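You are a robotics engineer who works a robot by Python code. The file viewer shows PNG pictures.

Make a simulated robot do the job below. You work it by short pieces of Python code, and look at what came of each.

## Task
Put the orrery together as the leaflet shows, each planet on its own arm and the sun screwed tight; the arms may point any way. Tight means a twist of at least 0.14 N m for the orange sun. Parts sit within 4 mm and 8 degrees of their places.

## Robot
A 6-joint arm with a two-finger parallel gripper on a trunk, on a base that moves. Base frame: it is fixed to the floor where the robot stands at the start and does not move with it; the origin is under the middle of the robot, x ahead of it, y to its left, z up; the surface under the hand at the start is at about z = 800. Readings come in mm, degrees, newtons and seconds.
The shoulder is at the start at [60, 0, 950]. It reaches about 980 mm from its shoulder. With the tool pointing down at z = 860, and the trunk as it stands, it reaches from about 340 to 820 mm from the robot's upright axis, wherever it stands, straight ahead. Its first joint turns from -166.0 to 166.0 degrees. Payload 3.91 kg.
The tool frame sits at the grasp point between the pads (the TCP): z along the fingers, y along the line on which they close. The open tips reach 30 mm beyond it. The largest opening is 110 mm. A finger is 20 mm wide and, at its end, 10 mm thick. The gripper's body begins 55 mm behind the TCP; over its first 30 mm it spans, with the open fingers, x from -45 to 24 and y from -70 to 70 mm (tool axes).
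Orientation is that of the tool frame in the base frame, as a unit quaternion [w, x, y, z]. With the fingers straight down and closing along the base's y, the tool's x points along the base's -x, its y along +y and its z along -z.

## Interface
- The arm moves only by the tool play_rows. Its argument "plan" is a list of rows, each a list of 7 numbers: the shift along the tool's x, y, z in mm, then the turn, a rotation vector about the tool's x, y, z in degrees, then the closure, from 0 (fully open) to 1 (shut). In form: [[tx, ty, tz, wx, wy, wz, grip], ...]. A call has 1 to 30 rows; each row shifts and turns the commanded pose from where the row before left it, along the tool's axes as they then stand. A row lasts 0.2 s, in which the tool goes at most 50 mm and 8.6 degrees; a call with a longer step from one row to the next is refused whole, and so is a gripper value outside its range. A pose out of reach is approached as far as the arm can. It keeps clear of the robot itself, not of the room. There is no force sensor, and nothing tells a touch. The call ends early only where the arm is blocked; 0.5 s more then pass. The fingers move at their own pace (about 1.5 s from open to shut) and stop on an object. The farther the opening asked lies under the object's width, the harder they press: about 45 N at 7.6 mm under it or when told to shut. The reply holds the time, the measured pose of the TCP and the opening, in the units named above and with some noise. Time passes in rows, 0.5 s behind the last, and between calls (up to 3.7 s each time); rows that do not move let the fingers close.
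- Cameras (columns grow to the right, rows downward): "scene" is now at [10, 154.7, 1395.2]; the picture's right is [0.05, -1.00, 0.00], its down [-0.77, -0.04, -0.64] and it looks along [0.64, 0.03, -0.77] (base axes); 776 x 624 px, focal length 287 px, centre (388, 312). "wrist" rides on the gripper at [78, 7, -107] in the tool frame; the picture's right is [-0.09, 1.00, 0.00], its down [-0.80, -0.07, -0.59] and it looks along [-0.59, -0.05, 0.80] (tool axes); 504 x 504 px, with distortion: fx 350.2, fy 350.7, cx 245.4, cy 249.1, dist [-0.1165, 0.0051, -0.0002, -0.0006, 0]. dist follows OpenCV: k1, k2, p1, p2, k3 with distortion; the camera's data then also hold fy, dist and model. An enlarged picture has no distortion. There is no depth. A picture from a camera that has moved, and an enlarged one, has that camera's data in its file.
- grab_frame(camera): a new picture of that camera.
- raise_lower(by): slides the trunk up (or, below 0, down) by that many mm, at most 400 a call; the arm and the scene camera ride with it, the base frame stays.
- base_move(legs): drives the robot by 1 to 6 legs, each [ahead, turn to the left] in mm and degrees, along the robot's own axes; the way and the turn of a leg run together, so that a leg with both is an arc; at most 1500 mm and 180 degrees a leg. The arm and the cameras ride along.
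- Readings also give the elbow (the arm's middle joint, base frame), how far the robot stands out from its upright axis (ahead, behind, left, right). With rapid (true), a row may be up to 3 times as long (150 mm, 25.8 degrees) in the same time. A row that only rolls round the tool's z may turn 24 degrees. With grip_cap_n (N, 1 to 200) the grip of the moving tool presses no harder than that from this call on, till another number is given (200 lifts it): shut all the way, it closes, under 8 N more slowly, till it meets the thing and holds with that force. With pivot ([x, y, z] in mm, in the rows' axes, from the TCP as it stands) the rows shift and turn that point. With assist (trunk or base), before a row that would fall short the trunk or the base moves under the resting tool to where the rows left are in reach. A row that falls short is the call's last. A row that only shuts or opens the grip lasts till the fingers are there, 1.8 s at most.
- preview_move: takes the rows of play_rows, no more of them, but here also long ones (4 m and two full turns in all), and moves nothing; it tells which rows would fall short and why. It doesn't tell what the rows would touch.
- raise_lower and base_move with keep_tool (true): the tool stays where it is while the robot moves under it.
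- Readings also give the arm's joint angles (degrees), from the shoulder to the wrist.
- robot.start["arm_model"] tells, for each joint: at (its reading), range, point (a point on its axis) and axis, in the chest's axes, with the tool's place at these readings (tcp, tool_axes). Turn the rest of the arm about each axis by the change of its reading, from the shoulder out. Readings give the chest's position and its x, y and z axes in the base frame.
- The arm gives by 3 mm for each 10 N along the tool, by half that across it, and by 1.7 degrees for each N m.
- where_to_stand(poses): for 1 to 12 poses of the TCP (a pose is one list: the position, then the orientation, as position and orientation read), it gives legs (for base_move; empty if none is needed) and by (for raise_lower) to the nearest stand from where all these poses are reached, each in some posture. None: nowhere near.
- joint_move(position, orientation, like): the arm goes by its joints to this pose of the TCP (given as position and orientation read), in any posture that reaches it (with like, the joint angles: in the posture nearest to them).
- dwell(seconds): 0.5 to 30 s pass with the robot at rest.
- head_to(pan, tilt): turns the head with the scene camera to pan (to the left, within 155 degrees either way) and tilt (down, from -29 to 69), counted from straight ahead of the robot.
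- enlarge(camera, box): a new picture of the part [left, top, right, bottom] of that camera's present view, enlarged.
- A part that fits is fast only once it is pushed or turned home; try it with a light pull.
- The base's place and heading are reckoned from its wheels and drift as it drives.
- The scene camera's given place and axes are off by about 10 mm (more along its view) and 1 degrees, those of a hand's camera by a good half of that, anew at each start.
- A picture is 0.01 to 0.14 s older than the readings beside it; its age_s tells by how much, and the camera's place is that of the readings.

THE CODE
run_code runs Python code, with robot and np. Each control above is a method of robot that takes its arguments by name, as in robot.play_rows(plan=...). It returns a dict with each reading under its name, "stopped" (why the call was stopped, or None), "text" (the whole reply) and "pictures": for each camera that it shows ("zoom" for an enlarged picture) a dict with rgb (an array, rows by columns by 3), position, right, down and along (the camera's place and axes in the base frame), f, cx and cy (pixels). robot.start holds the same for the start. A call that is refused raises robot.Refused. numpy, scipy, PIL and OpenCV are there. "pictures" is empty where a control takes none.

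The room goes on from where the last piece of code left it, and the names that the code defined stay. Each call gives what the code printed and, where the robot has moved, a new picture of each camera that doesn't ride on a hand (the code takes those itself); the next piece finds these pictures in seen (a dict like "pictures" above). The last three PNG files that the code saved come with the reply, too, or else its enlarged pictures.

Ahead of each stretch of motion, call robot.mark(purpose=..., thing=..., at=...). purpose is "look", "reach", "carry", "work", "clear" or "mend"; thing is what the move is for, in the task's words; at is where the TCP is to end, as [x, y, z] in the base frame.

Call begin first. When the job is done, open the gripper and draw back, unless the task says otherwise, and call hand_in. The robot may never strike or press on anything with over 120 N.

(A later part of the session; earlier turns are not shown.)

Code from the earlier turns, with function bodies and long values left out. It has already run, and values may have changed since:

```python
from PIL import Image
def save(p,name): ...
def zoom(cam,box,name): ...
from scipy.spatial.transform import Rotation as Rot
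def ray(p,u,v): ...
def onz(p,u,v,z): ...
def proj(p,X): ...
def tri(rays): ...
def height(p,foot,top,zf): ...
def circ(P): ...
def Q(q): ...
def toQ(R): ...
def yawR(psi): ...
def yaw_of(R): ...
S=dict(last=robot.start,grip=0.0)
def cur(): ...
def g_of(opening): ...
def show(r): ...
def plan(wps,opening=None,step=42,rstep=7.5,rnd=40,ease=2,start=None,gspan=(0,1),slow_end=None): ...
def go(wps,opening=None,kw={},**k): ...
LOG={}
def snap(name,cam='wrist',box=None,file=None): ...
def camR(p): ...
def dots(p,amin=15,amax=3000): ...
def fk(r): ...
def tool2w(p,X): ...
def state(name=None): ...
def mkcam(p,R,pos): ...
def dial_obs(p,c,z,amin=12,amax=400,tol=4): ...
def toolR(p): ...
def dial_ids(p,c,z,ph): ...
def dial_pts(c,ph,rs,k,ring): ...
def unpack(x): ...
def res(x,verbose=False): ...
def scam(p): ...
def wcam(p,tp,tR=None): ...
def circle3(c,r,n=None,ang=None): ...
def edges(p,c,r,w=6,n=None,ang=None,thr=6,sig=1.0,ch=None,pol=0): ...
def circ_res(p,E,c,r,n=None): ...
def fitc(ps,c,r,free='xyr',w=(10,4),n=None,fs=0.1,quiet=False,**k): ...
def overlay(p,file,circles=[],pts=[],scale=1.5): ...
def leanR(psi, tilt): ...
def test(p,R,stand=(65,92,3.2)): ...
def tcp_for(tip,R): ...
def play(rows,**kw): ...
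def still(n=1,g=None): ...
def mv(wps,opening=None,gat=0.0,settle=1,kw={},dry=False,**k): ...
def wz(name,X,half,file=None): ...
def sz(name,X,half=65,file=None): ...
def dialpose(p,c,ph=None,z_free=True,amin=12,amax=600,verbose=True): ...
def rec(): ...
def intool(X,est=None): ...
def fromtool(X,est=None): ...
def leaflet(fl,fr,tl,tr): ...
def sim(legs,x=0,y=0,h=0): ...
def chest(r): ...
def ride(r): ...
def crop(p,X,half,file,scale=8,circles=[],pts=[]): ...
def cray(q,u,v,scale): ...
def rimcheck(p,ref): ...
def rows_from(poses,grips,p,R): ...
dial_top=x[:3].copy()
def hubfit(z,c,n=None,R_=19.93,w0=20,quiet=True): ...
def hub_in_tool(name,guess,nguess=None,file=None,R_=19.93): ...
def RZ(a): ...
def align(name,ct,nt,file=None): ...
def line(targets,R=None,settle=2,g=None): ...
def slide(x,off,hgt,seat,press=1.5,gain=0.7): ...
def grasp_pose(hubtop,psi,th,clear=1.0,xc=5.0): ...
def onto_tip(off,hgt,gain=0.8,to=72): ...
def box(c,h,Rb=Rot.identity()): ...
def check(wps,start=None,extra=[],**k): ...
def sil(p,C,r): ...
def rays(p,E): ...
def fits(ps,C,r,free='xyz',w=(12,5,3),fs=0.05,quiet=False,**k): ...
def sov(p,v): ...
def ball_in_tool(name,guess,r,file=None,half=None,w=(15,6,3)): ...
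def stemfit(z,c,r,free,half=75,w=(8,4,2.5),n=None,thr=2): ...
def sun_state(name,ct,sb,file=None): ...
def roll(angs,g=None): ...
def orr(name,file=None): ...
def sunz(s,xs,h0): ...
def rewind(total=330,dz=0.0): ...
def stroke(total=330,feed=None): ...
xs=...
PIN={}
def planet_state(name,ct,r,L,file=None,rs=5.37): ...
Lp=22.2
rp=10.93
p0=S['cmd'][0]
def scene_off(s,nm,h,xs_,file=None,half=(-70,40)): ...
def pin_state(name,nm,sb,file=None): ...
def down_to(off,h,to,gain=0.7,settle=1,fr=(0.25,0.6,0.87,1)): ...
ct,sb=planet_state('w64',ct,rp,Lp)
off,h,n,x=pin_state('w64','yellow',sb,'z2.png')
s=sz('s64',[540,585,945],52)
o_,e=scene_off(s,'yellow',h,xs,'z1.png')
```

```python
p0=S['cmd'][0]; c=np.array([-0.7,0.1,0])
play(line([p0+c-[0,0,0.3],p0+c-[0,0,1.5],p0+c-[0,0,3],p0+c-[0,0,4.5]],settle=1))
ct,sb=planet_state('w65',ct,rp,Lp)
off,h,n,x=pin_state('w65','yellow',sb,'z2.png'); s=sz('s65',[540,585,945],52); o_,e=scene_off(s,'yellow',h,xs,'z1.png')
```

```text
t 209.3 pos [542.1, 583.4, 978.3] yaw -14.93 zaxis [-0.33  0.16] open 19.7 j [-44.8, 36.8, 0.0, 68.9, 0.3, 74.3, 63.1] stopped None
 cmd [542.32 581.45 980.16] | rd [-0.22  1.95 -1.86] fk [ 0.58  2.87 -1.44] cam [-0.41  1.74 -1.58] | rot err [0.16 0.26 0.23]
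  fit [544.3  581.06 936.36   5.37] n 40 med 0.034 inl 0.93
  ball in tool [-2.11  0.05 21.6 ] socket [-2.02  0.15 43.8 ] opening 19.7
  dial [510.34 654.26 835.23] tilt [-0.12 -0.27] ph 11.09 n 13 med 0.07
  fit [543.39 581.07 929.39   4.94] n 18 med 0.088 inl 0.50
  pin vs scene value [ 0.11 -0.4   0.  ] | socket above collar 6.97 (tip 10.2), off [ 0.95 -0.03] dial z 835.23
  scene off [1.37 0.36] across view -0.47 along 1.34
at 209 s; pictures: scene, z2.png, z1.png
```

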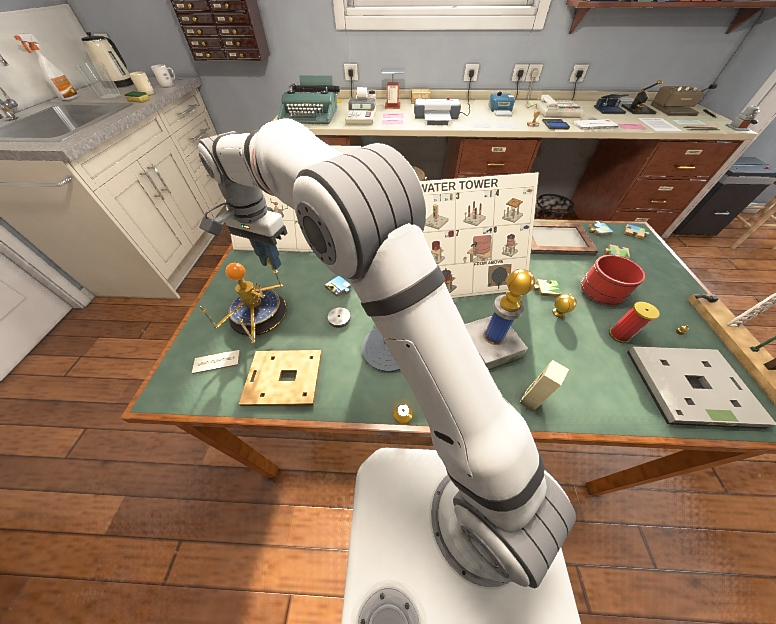

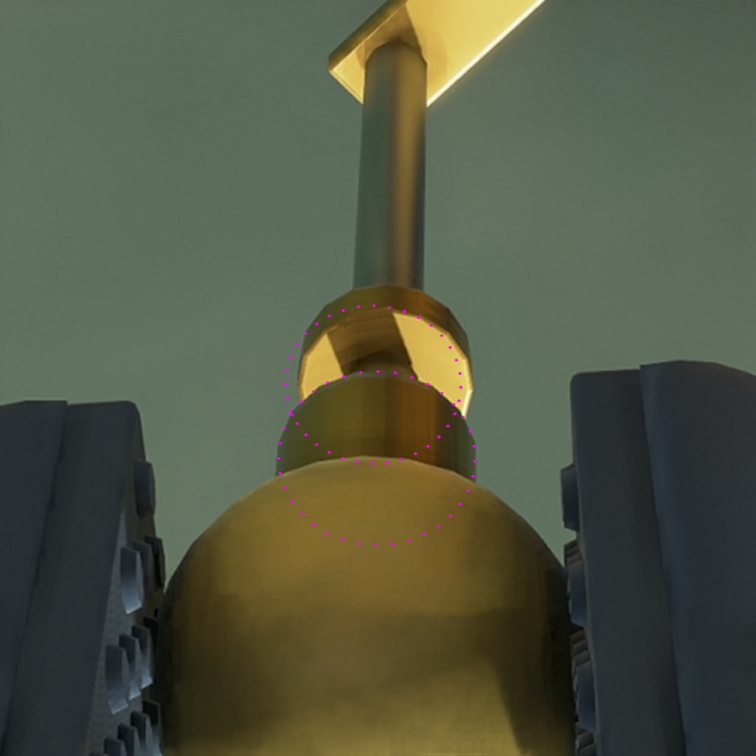

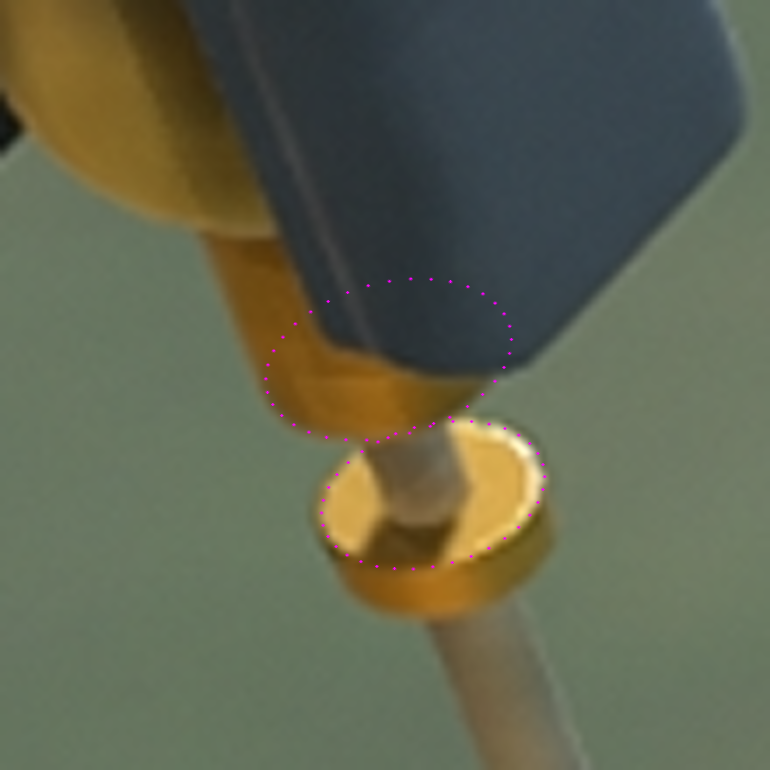

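```python
for nme in ('s60_orr','s63','s64','s65'):
    s=LOG[nme]; C=xs[:3]+PIN['yellow']-[0,0,10.2]; v=fitc([s],C+[0.4,0.4,0],4.94,'xy',w=(8,4,2.5),quiet=True,fs=0.06)
    vb=fits([s],xs[:3]+[0,0,116.65],19.9,'xy',w=(6,3),quiet=True)
    print(nme,v[:2],vb[:2],v[:2]-vb[:2])
a=crop(LOG['s64'],xs[:3]+PIN['yellow']-[0,0,20],110,'z1.png',4); b=crop(LOG['s65'],xs[:3]+PIN['yellow']-[0,0,20],110,'z2.png',4)
```

```text
s60_orr [543.59 581.62] [509.87 653.97] [ 33.72 -72.35]
s63 [543.6  581.37] [509.95 653.81] [ 33.64 -72.44]
s64 [543.54 581.55] [509.9 654. ] [ 33.64 -72.45]
s65 [543.32 580.54] [509.87 653.99] [ 33.45 -73.45]
at 209 s; pictures: z1.png, z2.png
```

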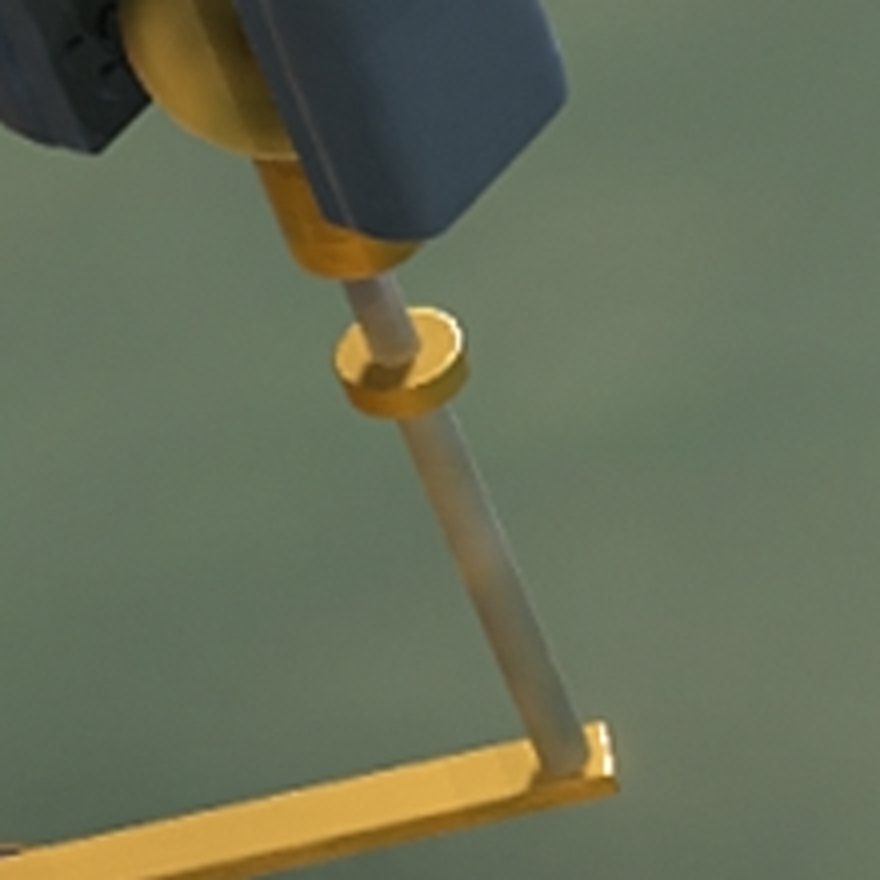

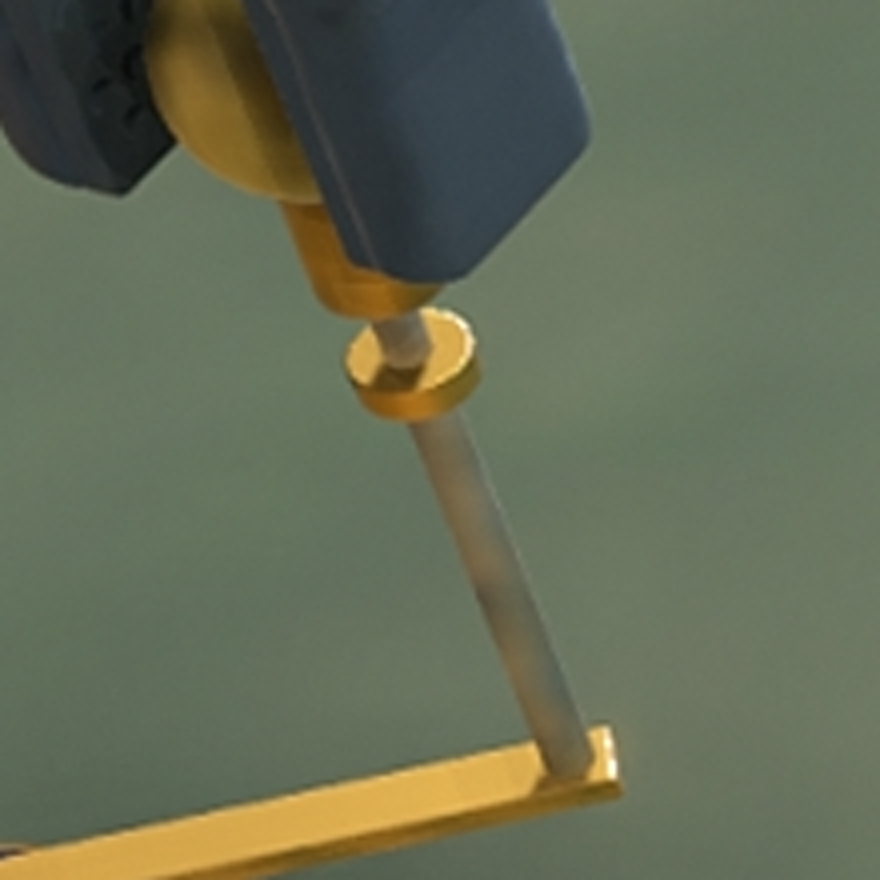

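```python
robot.mark(purpose='work',thing='yellow planet',at=[543,581,972])
p0=S['cmd'][0]; c=np.array([-0.3,0.3,0])
play(line([p0+c-[0,0,d] for d in (1.5,4,6.5,8.5,9.7)],settle=1))
def seat_state(name,nm,ct,r,L,file=None,file2=None):
    ct,sb=planet_state(name,ct,r,L,file2)
    zd=wz(name+'_dial',dial_top,135); x=dialpose(zd,dial_top); Rd=Rot.from_rotvec(np.radians([x[3],x[4],0]))
    d=Rd.inv().apply(fromtool(sb)-x[:3]); print('  socket from the dial',d,'above the unloaded collar %.2f'%(d[2]-93.85),'dial z %.2f'%x[2])
    s=sz(name+'_s',xs[:3]+PIN[nm]*[0.7,0.7,1],52)
    if file: crop(s,xs[:3]+PIN[nm]-[0,0,20],110,file,4)
    return ct,sb,d,x
ct,sb,d,x=seat_state('w66','yellow',ct,rp,Lp,'z1.png','z2.png')
```

```text
t 210.6 pos [541.0, 584.3, 970.4] yaw -14.93 zaxis [-0.11  0.01] open 19.7 j [-44.9, 36.9, 0.0, 70.0, 0.1, 73.1, 63.2] stopped None
 cmd [541.99 581.74 970.46] | rd [-0.99  2.56 -0.06] fk [0.01 1.97 0.36] cam [-0.64  0.97  0.93] | rot err [0.18 0.17 0.15]
  fit [543.44 581.49 926.66   5.37] n 36 med 0.044 inl 0.78
  ball in tool [-2.12  0.03 21.6 ] socket [-1.47  0.15 43.8 ] opening 19.7
  dial [511.02 654.7  834.11] tilt [-0.02 -0.03] ph 11.11 n 14 med 0.06
  socket from the dial [ 32.47 -73.23  92.51] above the unloaded collar -1.34 dial z 834.11
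at 211 s; pictures: scene, z2.png, z1.png
```

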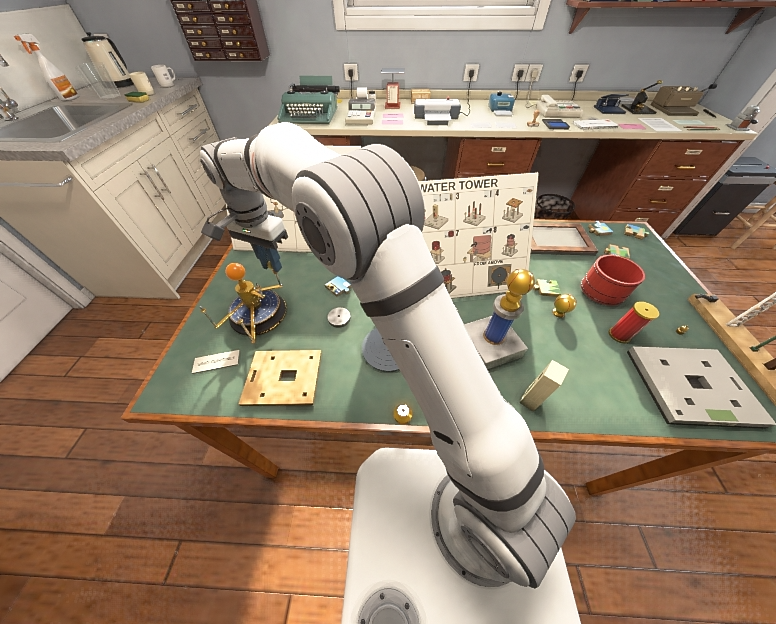

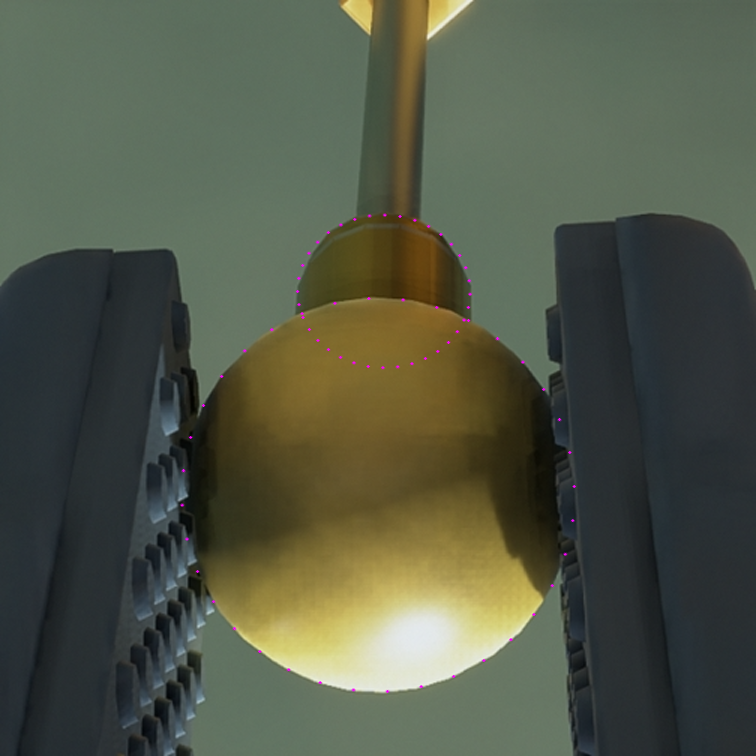

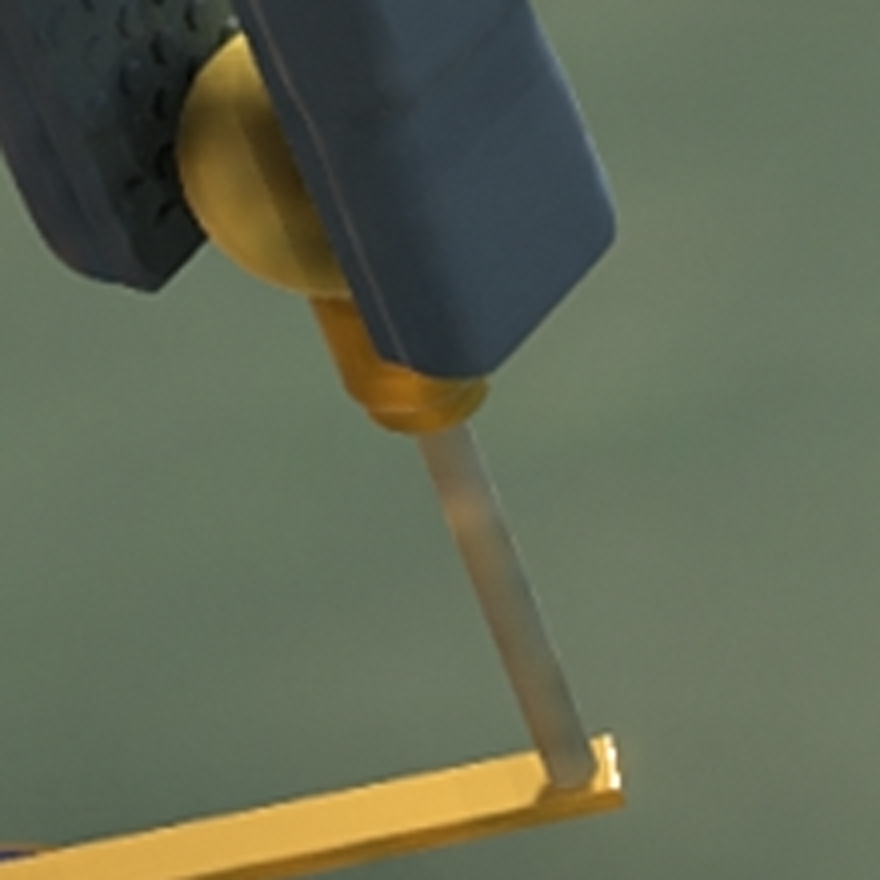

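```python
p0=S['cmd'][0]
play(line([p0-[0,0,1.2],p0-[0,0,2.2],p0-[0,0,2.2],p0+[0,0,0],p0+[0,0,2.5],p0+[0,0,4.2]],settle=1))
ct,sb,d,x=seat_state('w67','yellow',ct,rp,Lp,'z1.png','z2.png')
```

```text
t 212.1 pos [541.2, 584.3, 973.3] yaw -14.93 zaxis [-0.23  0.03] open 19.7 j [-44.9, 36.9, 0.0, 69.5, 0.2, 73.6, 63.2] stopped None
 cmd [541.99 581.74 974.66] | rd [-0.79  2.56 -1.36] fk [ 0.15  2.86 -0.89] cam [-2.06  0.72  0.55] | rot err [0.09 0.19 0.16]
  fit [543.99 581.34 930.88   5.37] n 34 med 0.024 inl 0.91
  ball in tool [-2.11  0.03 21.58] socket [-2.04  0.14 43.78] opening 19.7
  dial [511.21 654.08 835.9 ] tilt [-0.08 -0.24] ph 11.08 n 13 med 0.06
  socket from the dial [ 33.18 -72.87  94.74] above the unloaded collar 0.89 dial z 835.90
at 212 s; pictures: scene, z2.png, z1.png
```

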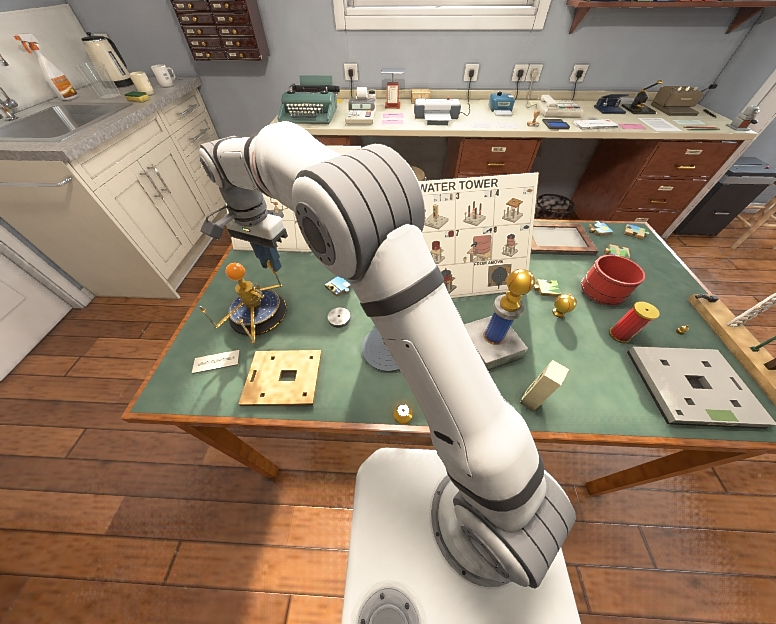

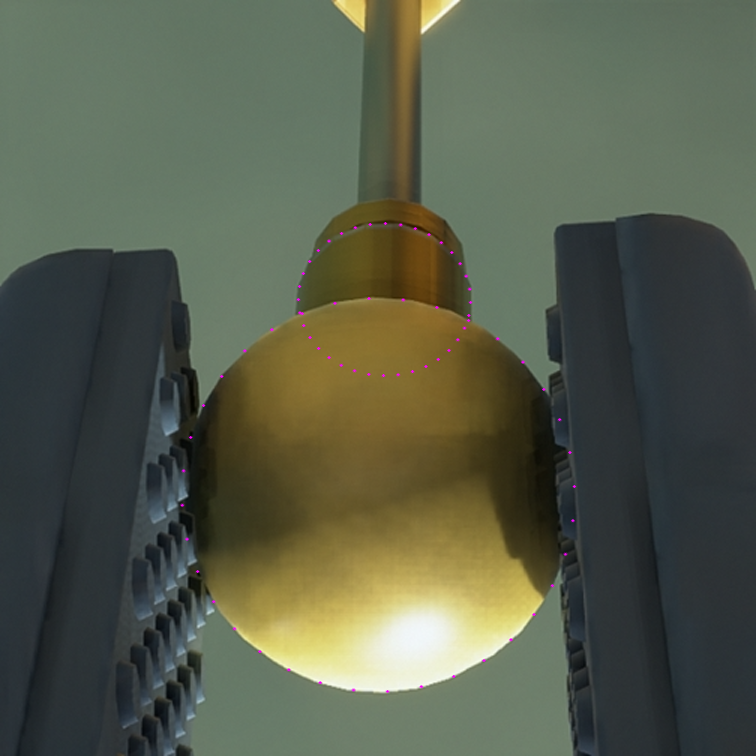

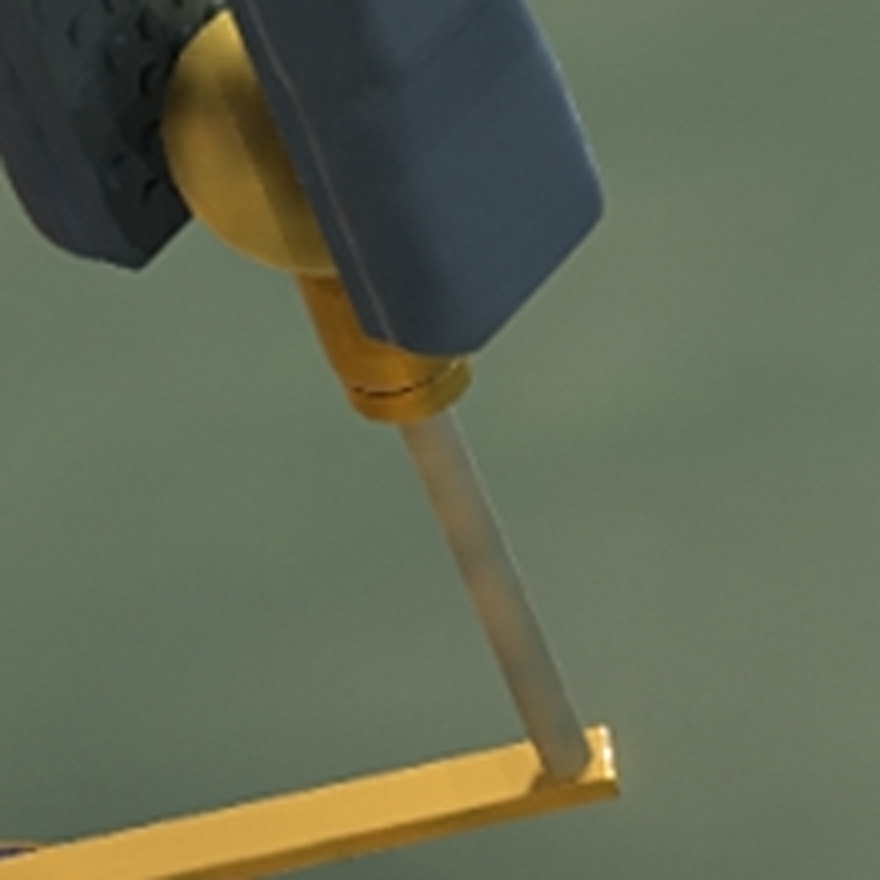

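```python
p=LOG['leafR']
Image.fromarray(p['rgb'][210:405,165:600]).resize((1305,585),Image.LANCZOS).save('z1.png')
p=LOG['s45']; Image.fromarray(p['rgb'][40:410,40:420]).resize((1140,1110),Image.LANCZOS).save('z2.png')
```

```text
at 212 s; pictures: z1.png, z2.png
```

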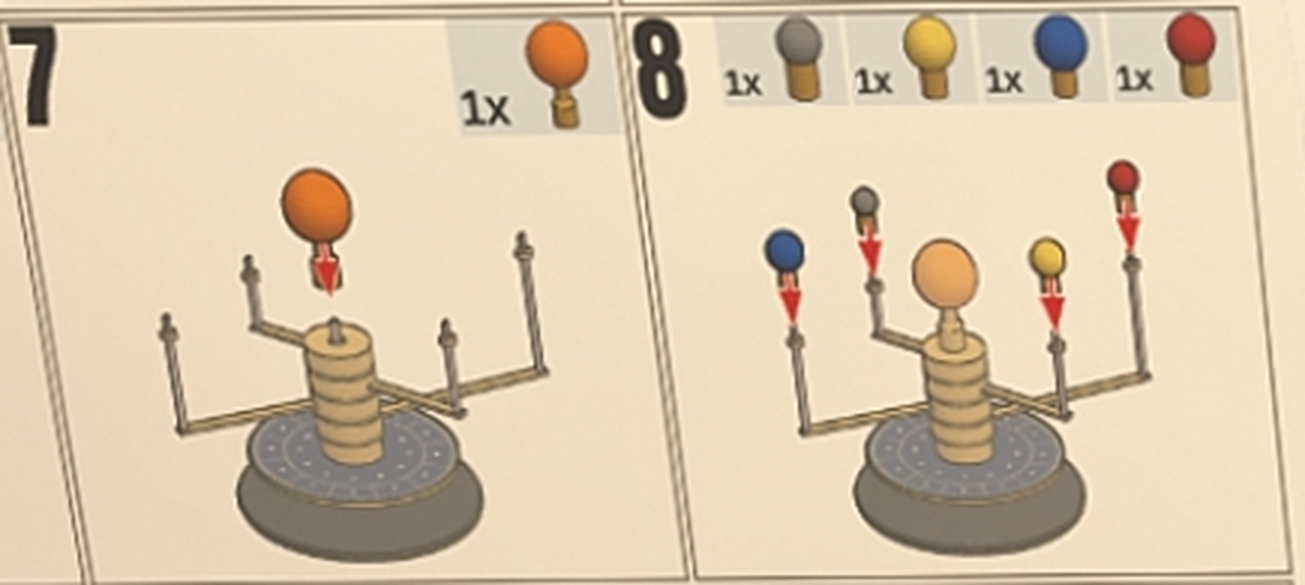

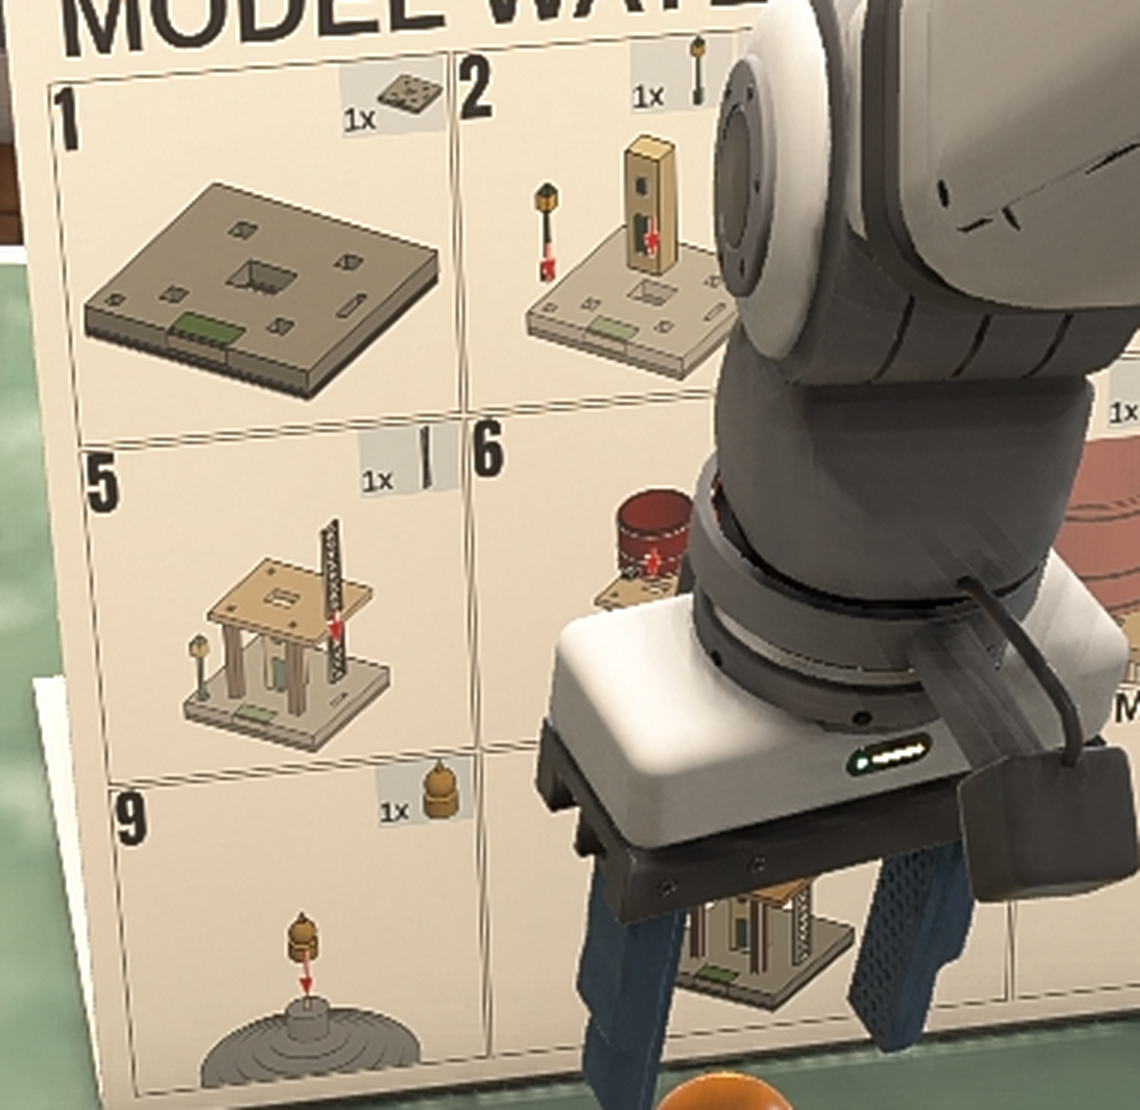

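```python
p0=S['cmd'][0]
play(line([p0-[0,0,k] for k in (2,4.5,6.8,8.4)],settle=1))
ct,sb,d,x=seat_state('w68','yellow',ct,rp,Lp,'z1.png')
play(line([p0-[0,0,k] for k in (6,3,1,-0.3)],settle=1))
ct,sb,d,x=seat_state('w69','yellow',ct,rp,Lp,'z2.png')
```

```text
t 213.5 pos [542.1, 582.8, 968.6] yaw -14.93 zaxis [ 0.1  -0.13] open 19.7 j [-44.9, 37.1, 0.0, 70.0, -0.1, 73.0, 63.3] stopped None
 cmd [541.99 581.74 966.26] | rd [0.11 1.06 2.34] fk [-0.8   1.53  3.67] cam [-0.23 -1.07  3.53] | rot err [-0.18 -0.01  0.1 ]
  fit [543.92 581.28 922.49   5.37] n 33 med 0.023 inl 1.00
  ball in tool [-2.1  -0.02 21.57] socket [-1.99  0.07 43.77] opening 19.7
  dial [509.65 655.66 831.48] tilt [0.12 0.03] ph 11.11 n 13 med 0.07
  socket from the dial [ 34.22 -74.2   91.18] above the unloaded collar -2.67 dial z 831.48
t 214.7 pos [541.0, 585.6, 974.2] yaw -14.93 zaxis [ 0.1  -0.13] open 19.7 j [-45.1, 36.9, 0.0, 69.4, -0.1, 73.7, 63.5] stopped None
 cmd [541.99 581.74 974.96] | rd [-0.99  3.86 -0.76] fk [-2.16  2.24 -0.55] cam [-2.02  2.21  0.03] | rot err [0.01 0.08 0.04]
  fit [543.99 581.36 931.19   5.37] n 38 med 0.023 inl 0.97
  ball in tool [-2.1   0.03 21.57] socket [-2.03  0.16 43.77] opening 19.7
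  dial [511.01 653.55 835.83] tilt [0.12 0.01] ph 11.13 n 13 med 0.06
  socket from the dial [ 32.97 -71.99  95.52] above the unloaded collar 1.67 dial z 835.83
at 215 s; pictures: scene, z1.png, z2.png
```

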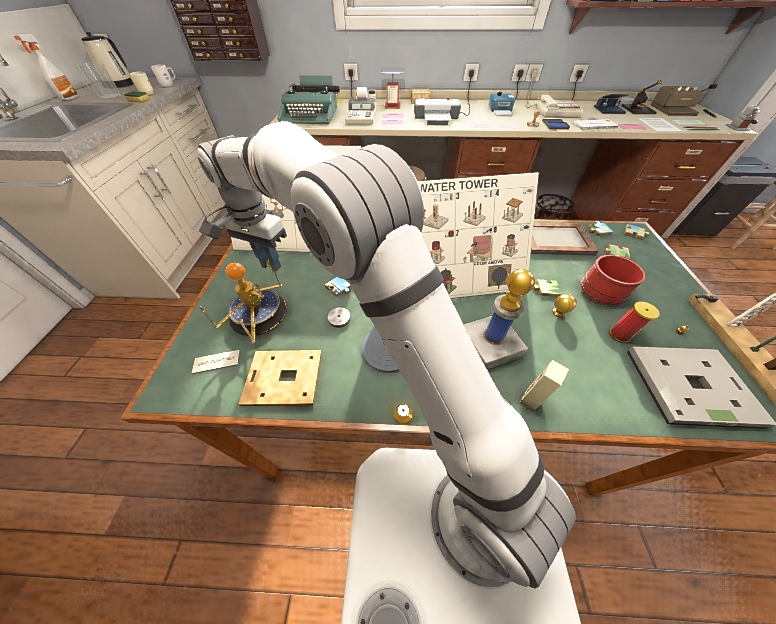

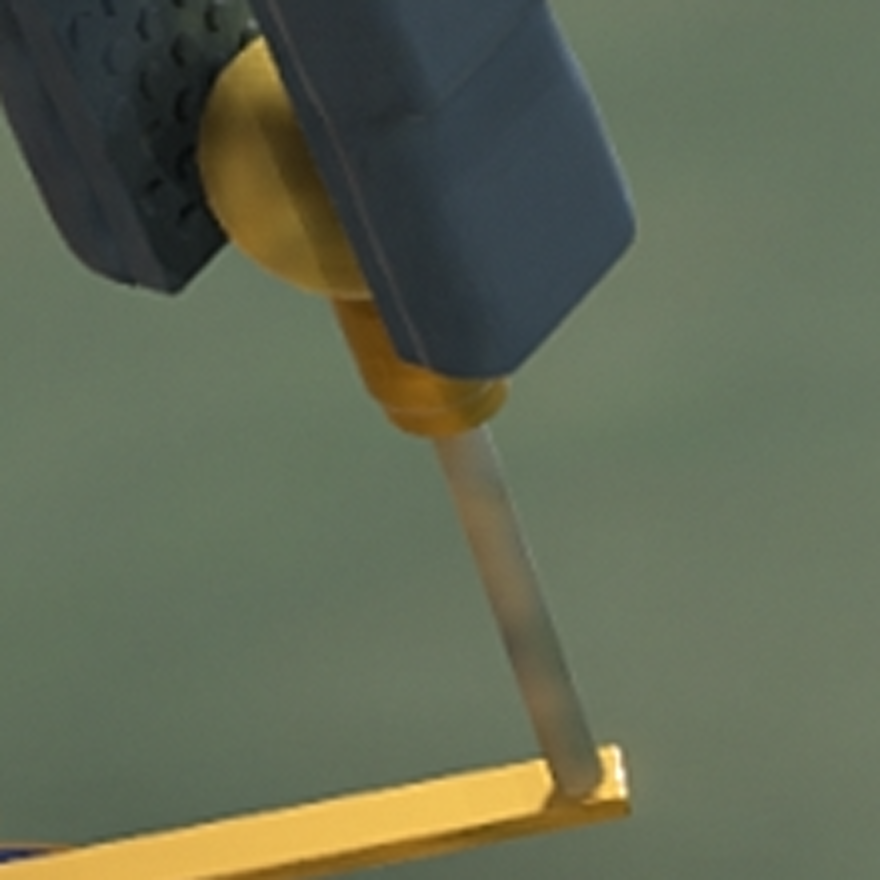

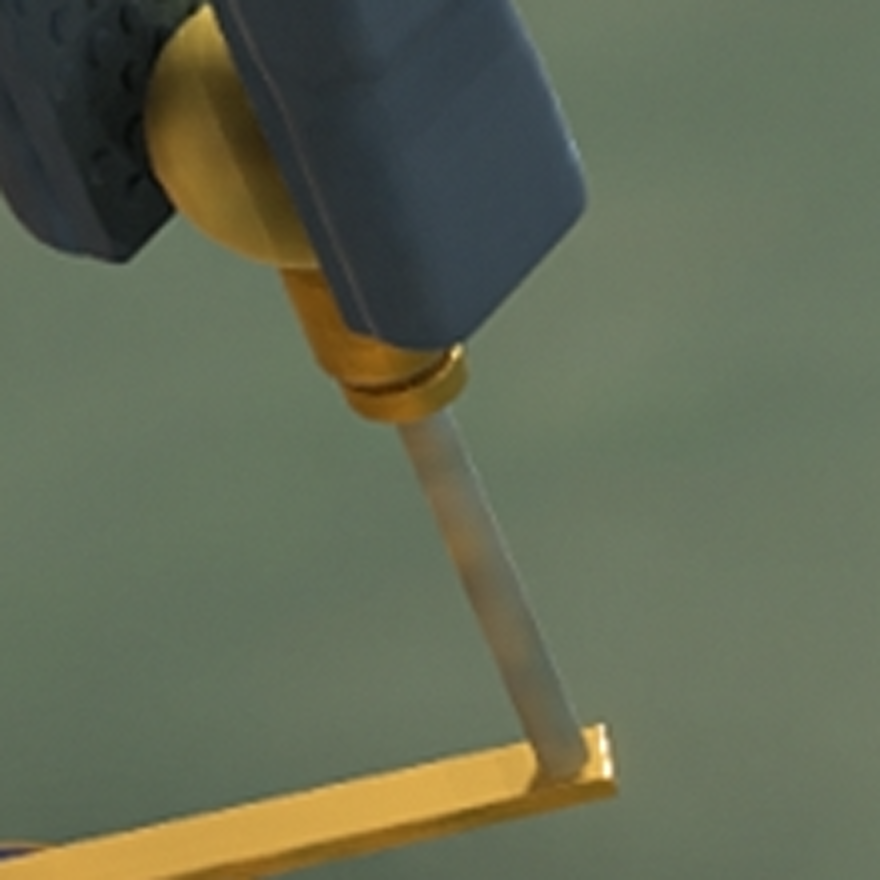

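```python
def collar(nm,tag):
    s=sz(tag,xs[:3]+PIN[nm]*[0.7,0.7,1],52); C=xs[:3]+PIN[nm]-[0,0,10.2]
    vb=fits([s],xs[:3]+[0,0,116.65],19.9,'xy',w=(6,3),quiet=True)
    d=C-s['position']; az=np.degrees(np.arctan2(d[1],d[0]))+180
    v=fitc([s],C+[0.4,0.2,-3],4.94,'xy',w=(7,4,2.5),quiet=True,fs=0.06,ang=az+np.arange(-65,66,3.),ch=(1,0.3,-1),pol=0)
    print('  collar (lower rim) from the sun',v[:2]-vb[:2]); return s
p0=S['cmd'][0]
play(line([p0+[0,0,k] for k in (3,8,13,16)],settle=1))
ct,sb=planet_state('w70',ct,rp,Lp); off,h,n,x=pin_state('w70','yellow',sb); s=collar('yellow','s70')
down_to(off,h,5.0,gain=0.4,fr=(0.2,0.45,0.62,0.8,1))
ct,sb,d,x=seat_state('w71','yellow',ct,rp,Lp,'z1.png'); s=collar('yellow','s71')
```

```text
t 215.9 pos [540.7, 585.2, 990.2] yaw -14.93 zaxis [ 0.1  -0.13] open 19.7 j [-45.0, 36.5, 0.0, 67.7, -0.1, 75.9, 63.4] stopped None
 cmd [541.99 581.75 990.96] | rd [-1.29  3.45 -0.76] fk [-1.47  1.34 -1.17] cam [-2.36  1.26  0.55] | rot err [-0.06  0.01  0.1 ]
  fit [544.03 581.34 947.13   5.37] n 30 med 0.025 inl 0.97
  ball in tool [-2.14  0.05 21.63] socket [-2.08  0.15 43.83] opening 19.7
  dial [510.43 654.25 835.36] tilt [ 0.14 -0.01] ph 11.13 n 13 med 0.05
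  fit [543.89 581.79 929.03   4.94] n 67 med 0.032 inl 0.88
  pin vs scene value [0.1  0.75 0.  ] | socket above collar 18.10 (tip 10.2), off [ 0.15 -0.4 ] dial z 835.36
  collar (lower rim) from the sun [ 33.24 -71.84]
t 217.2 pos [541.3, 585.2, 976.1] yaw -14.93 zaxis [-0.01 -0.11] open 19.7 j [-45.0, 36.9, 0.0, 69.1, -0.1, 74.1, 63.5] stopped None
 cmd [541.92 581.87 977.86] | rd [-0.62  3.33 -1.76] fk [-1.16  1.48 -1.63] cam [ 0.73  2.49 -0.43] | rot err [-0.05  0.07  0.13]
  fit [543.93 581.45 934.05   5.37] n 43 med 0.022 inl 1.00
  ball in tool [-2.13  0.04 21.61] socket [-2.05  0.13 43.81] opening 19.7
  dial [510.22 653.95 834.95] tilt [0.19 0.1 ] ph 11.15 n 14 med 0.05
  socket from the dial [ 33.53 -72.17  99.39] above the unloaded collar 5.54 dial z 834.95
  collar (lower rim) from the sun [ 33.42 -71.85]
at 217 s; pictures: scene, z1.png
```

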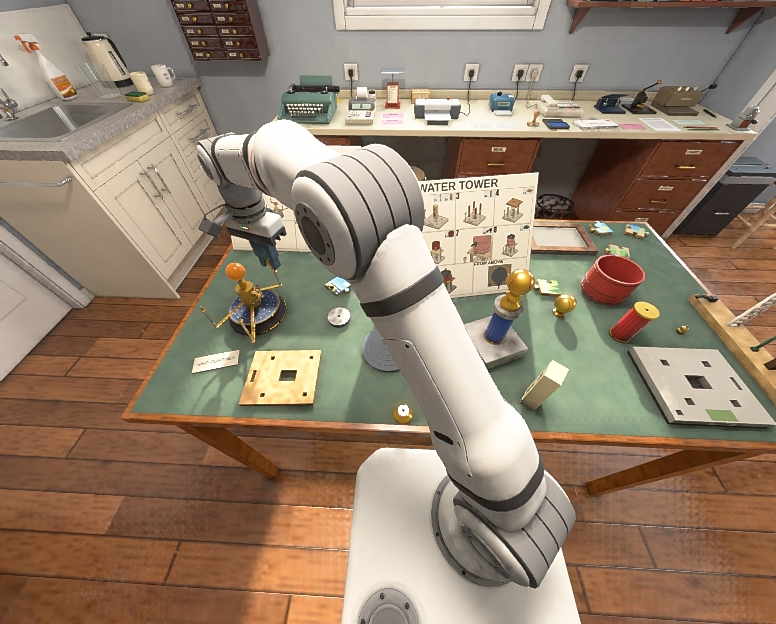

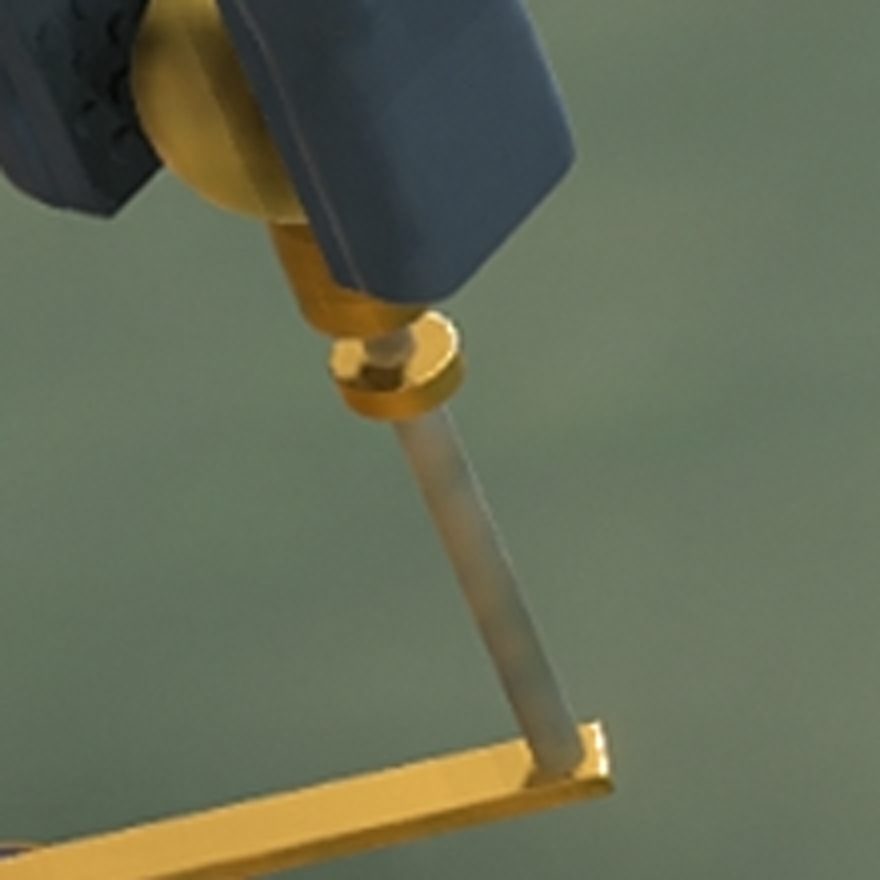

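```python
p0=S['cmd'][0]
play(line([p0-[0,0,k] for k in (1.5,3.2,4.3)],settle=1))
ct,sb,d,x=seat_state('w72','yellow',ct,rp,Lp,'z1.png'); s=collar('yellow','s72')
p0=S['cmd'][0]; hh=d[2]-93.85
play(line([p0-[0,0,k] for k in (2,4.2,hh+4.8,hh+4.8,hh+2.5,hh+0.6)],settle=1))
ct,sb,d,x=seat_state('w73','yellow',ct,rp,Lp,'z2.png')
```

```text
t 218.1 pos [541.3, 585.7, 971.6] yaw -14.93 zaxis [-0.01 -0.11] open 19.7 j [-45.0, 37.1, 0.0, 69.4, -0.1, 73.5, 63.4] stopped None
 cmd [541.92 581.87 973.56] | rd [-0.62  3.83 -1.96] fk [-0.63  1.98 -1.42] cam [-0.03  1.9  -0.58] | rot err [ 0.04 -0.    0.15]
  fit [543.94 581.51 929.76   5.37] n 35 med 0.034 inl 0.91
  ball in tool [-2.12  0.04 21.6 ] socket [-2.05  0.19 43.8 ] opening 19.7
  dial [510.   653.64 835.77] tilt [0.21 0.09] ph 11.15 n 14 med 0.07
  socket from the dial [ 33.79 -71.79  94.3 ] above the unloaded collar 0.45 dial z 835.77
  collar (lower rim) from the sun [ 33.42 -71.78]
t 219.8 pos [541.0, 585.3, 972.0] yaw -14.93 zaxis [0. 0.] open 19.7 j [-45.0, 37.0, 0.0, 69.8, -0.1, 73.3, 63.4] stopped None
 cmd [541.92 581.87 972.46] | rd [-0.92  3.43 -0.46] fk [-1.55  1.05 -1.71] cam [-0.4   1.32 -0.71] | rot err [-0.   -0.04  0.08]
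  fit [543.2  581.81 928.66   5.37] n 36 med 0.036 inl 0.75
  ball in tool [-2.12  0.04 21.6 ] socket [-1.25  0.29 43.8 ] opening 19.7
  dial [510.44 654.3  835.69] tilt [0.09 0.08] ph 11.12 n 13 med 0.06
  socket from the dial [ 32.64 -72.36  93.13] above the unloaded collar -0.72 dial z 835.69
at 220 s; pictures: scene, z1.png, z2.png
```

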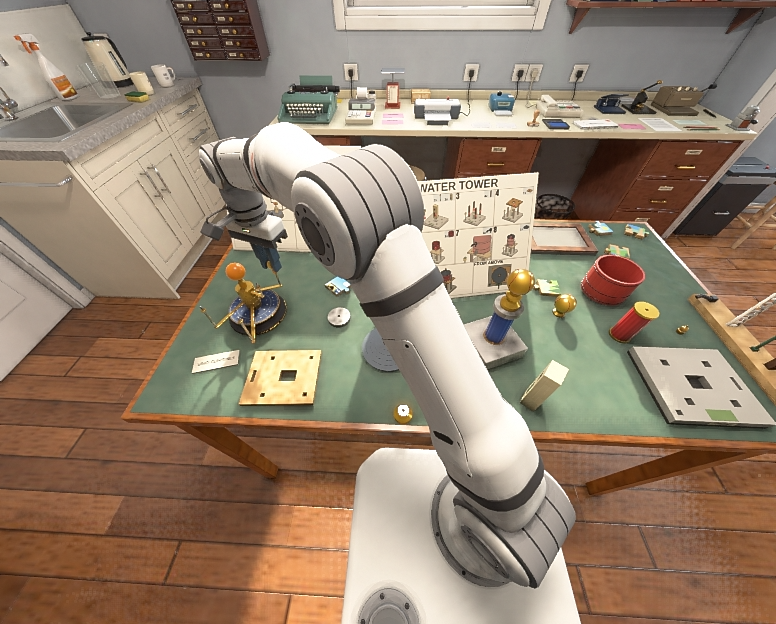

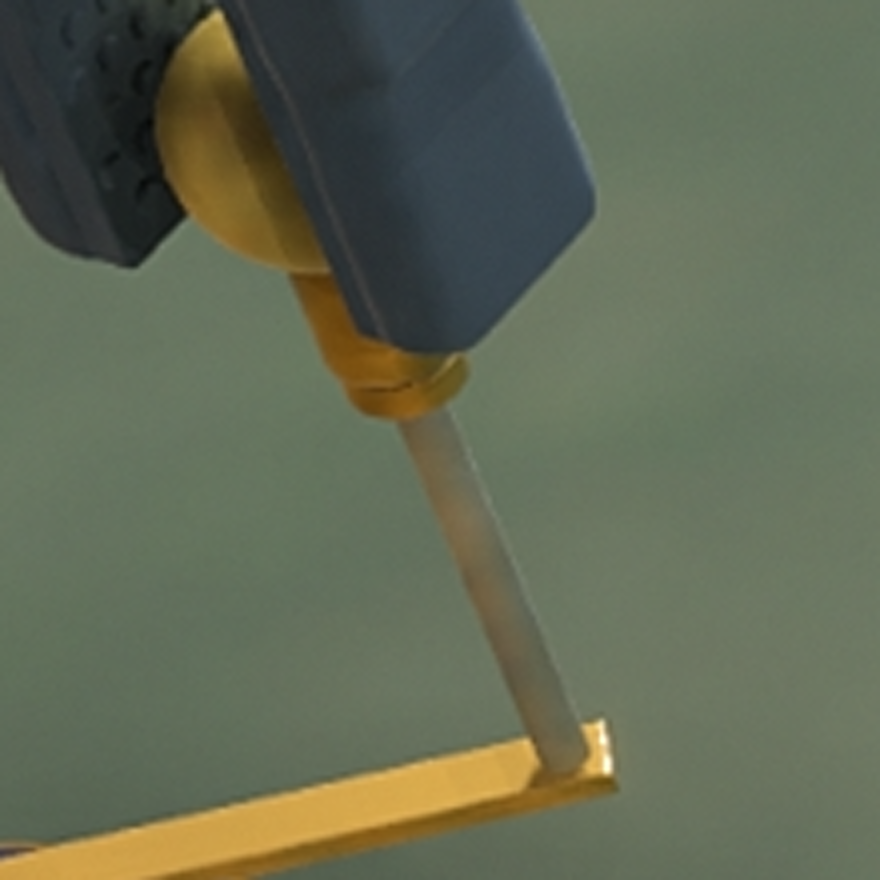

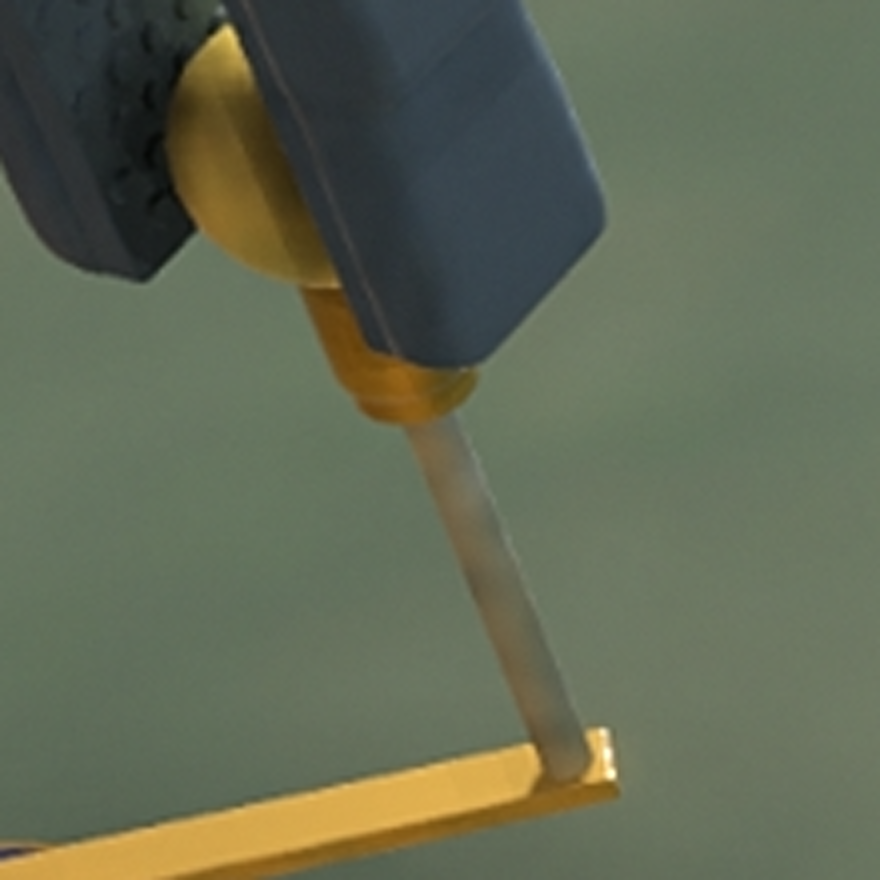

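```python
def leave(thing,opening=40,up=48):
    p0,Rn=S['cmd']; o=g_of(opening); S['grip']=o
    robot.mark(purpose='clear',thing=thing,at=[float(v) for v in p0+[0,0,up]])
    play(still(1,o)+mv([(p0+[0,0,up],Rn)],settle=0,dry=True,step=30,ease=1))
red=np.array([408.5,167.0,835.0]); RR=yawR(-12)
wps=[((470,380,1005),RR),((410,175,945),RR),(np.r_[red[:2],888],RR)]
p0,Rn=S['cmd']
if check(wps,(p0+[0,0,48],Rn),[(np.r_[red[:2],853],RR)],rnd=60,step=46):
    leave('yellow planet',38)
    robot.mark(purpose='reach',thing='red planet',at=[408.5,167,856])
    mv(wps,rnd=60,step=46,settle=1)
    z=wz('w74',red-[0,0,8],45); s=sz('s74',[380,165,830],62,'z2.png'); sr=s
    v=fits([z],red,9.45,'xyr',w=(30,8,3)); overlay(z,'z1.png',[sov(z,v)])
    s,xs=orr('s74_orr','z3.png')
```

```text
13 every row is in reach
t 221.3 pos [541.6, 585.8, 1018.1] yaw -14.93 zaxis [-0.01 -0.11] open 37.7 j [-45.0, 36.1, 0.0, 64.1, -0.1, 79.8, 63.4] stopped None
 cmd [ 541.92  581.88 1020.46] | rd [-0.32  3.92 -2.36] fk [-0.53  2.07 -3.1 ] cam [-0.46  1.95 -2.5 ] | rot err [-0.03  0.11  0.15]
t 224.6 pos [406.9, 171.7, 887.3] yaw -11.93 zaxis [-0.22  0.14] open 37.7 j [-8.7, -1.4, 0.0, 141.3, 0.2, 40.2, 24.0] stopped None
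 cmd [408.46 167.   887.96] | rd [-1.56  4.7  -0.66] fk [-1.83  2.95 -1.15] cam [-1.9   2.71 -0.25] | rot err [0.16 0.09 0.03]
  sphere [406.22 165.27 835.     9.31] n 84 med 0.033 inl 0.87
  dial [509.73 654.13 834.44] tilt [-0.04  0.01] ph 11.23 n 16 med 0.07
at 225 s; pictures: scene, z2.png, z1.png, z3.png
```

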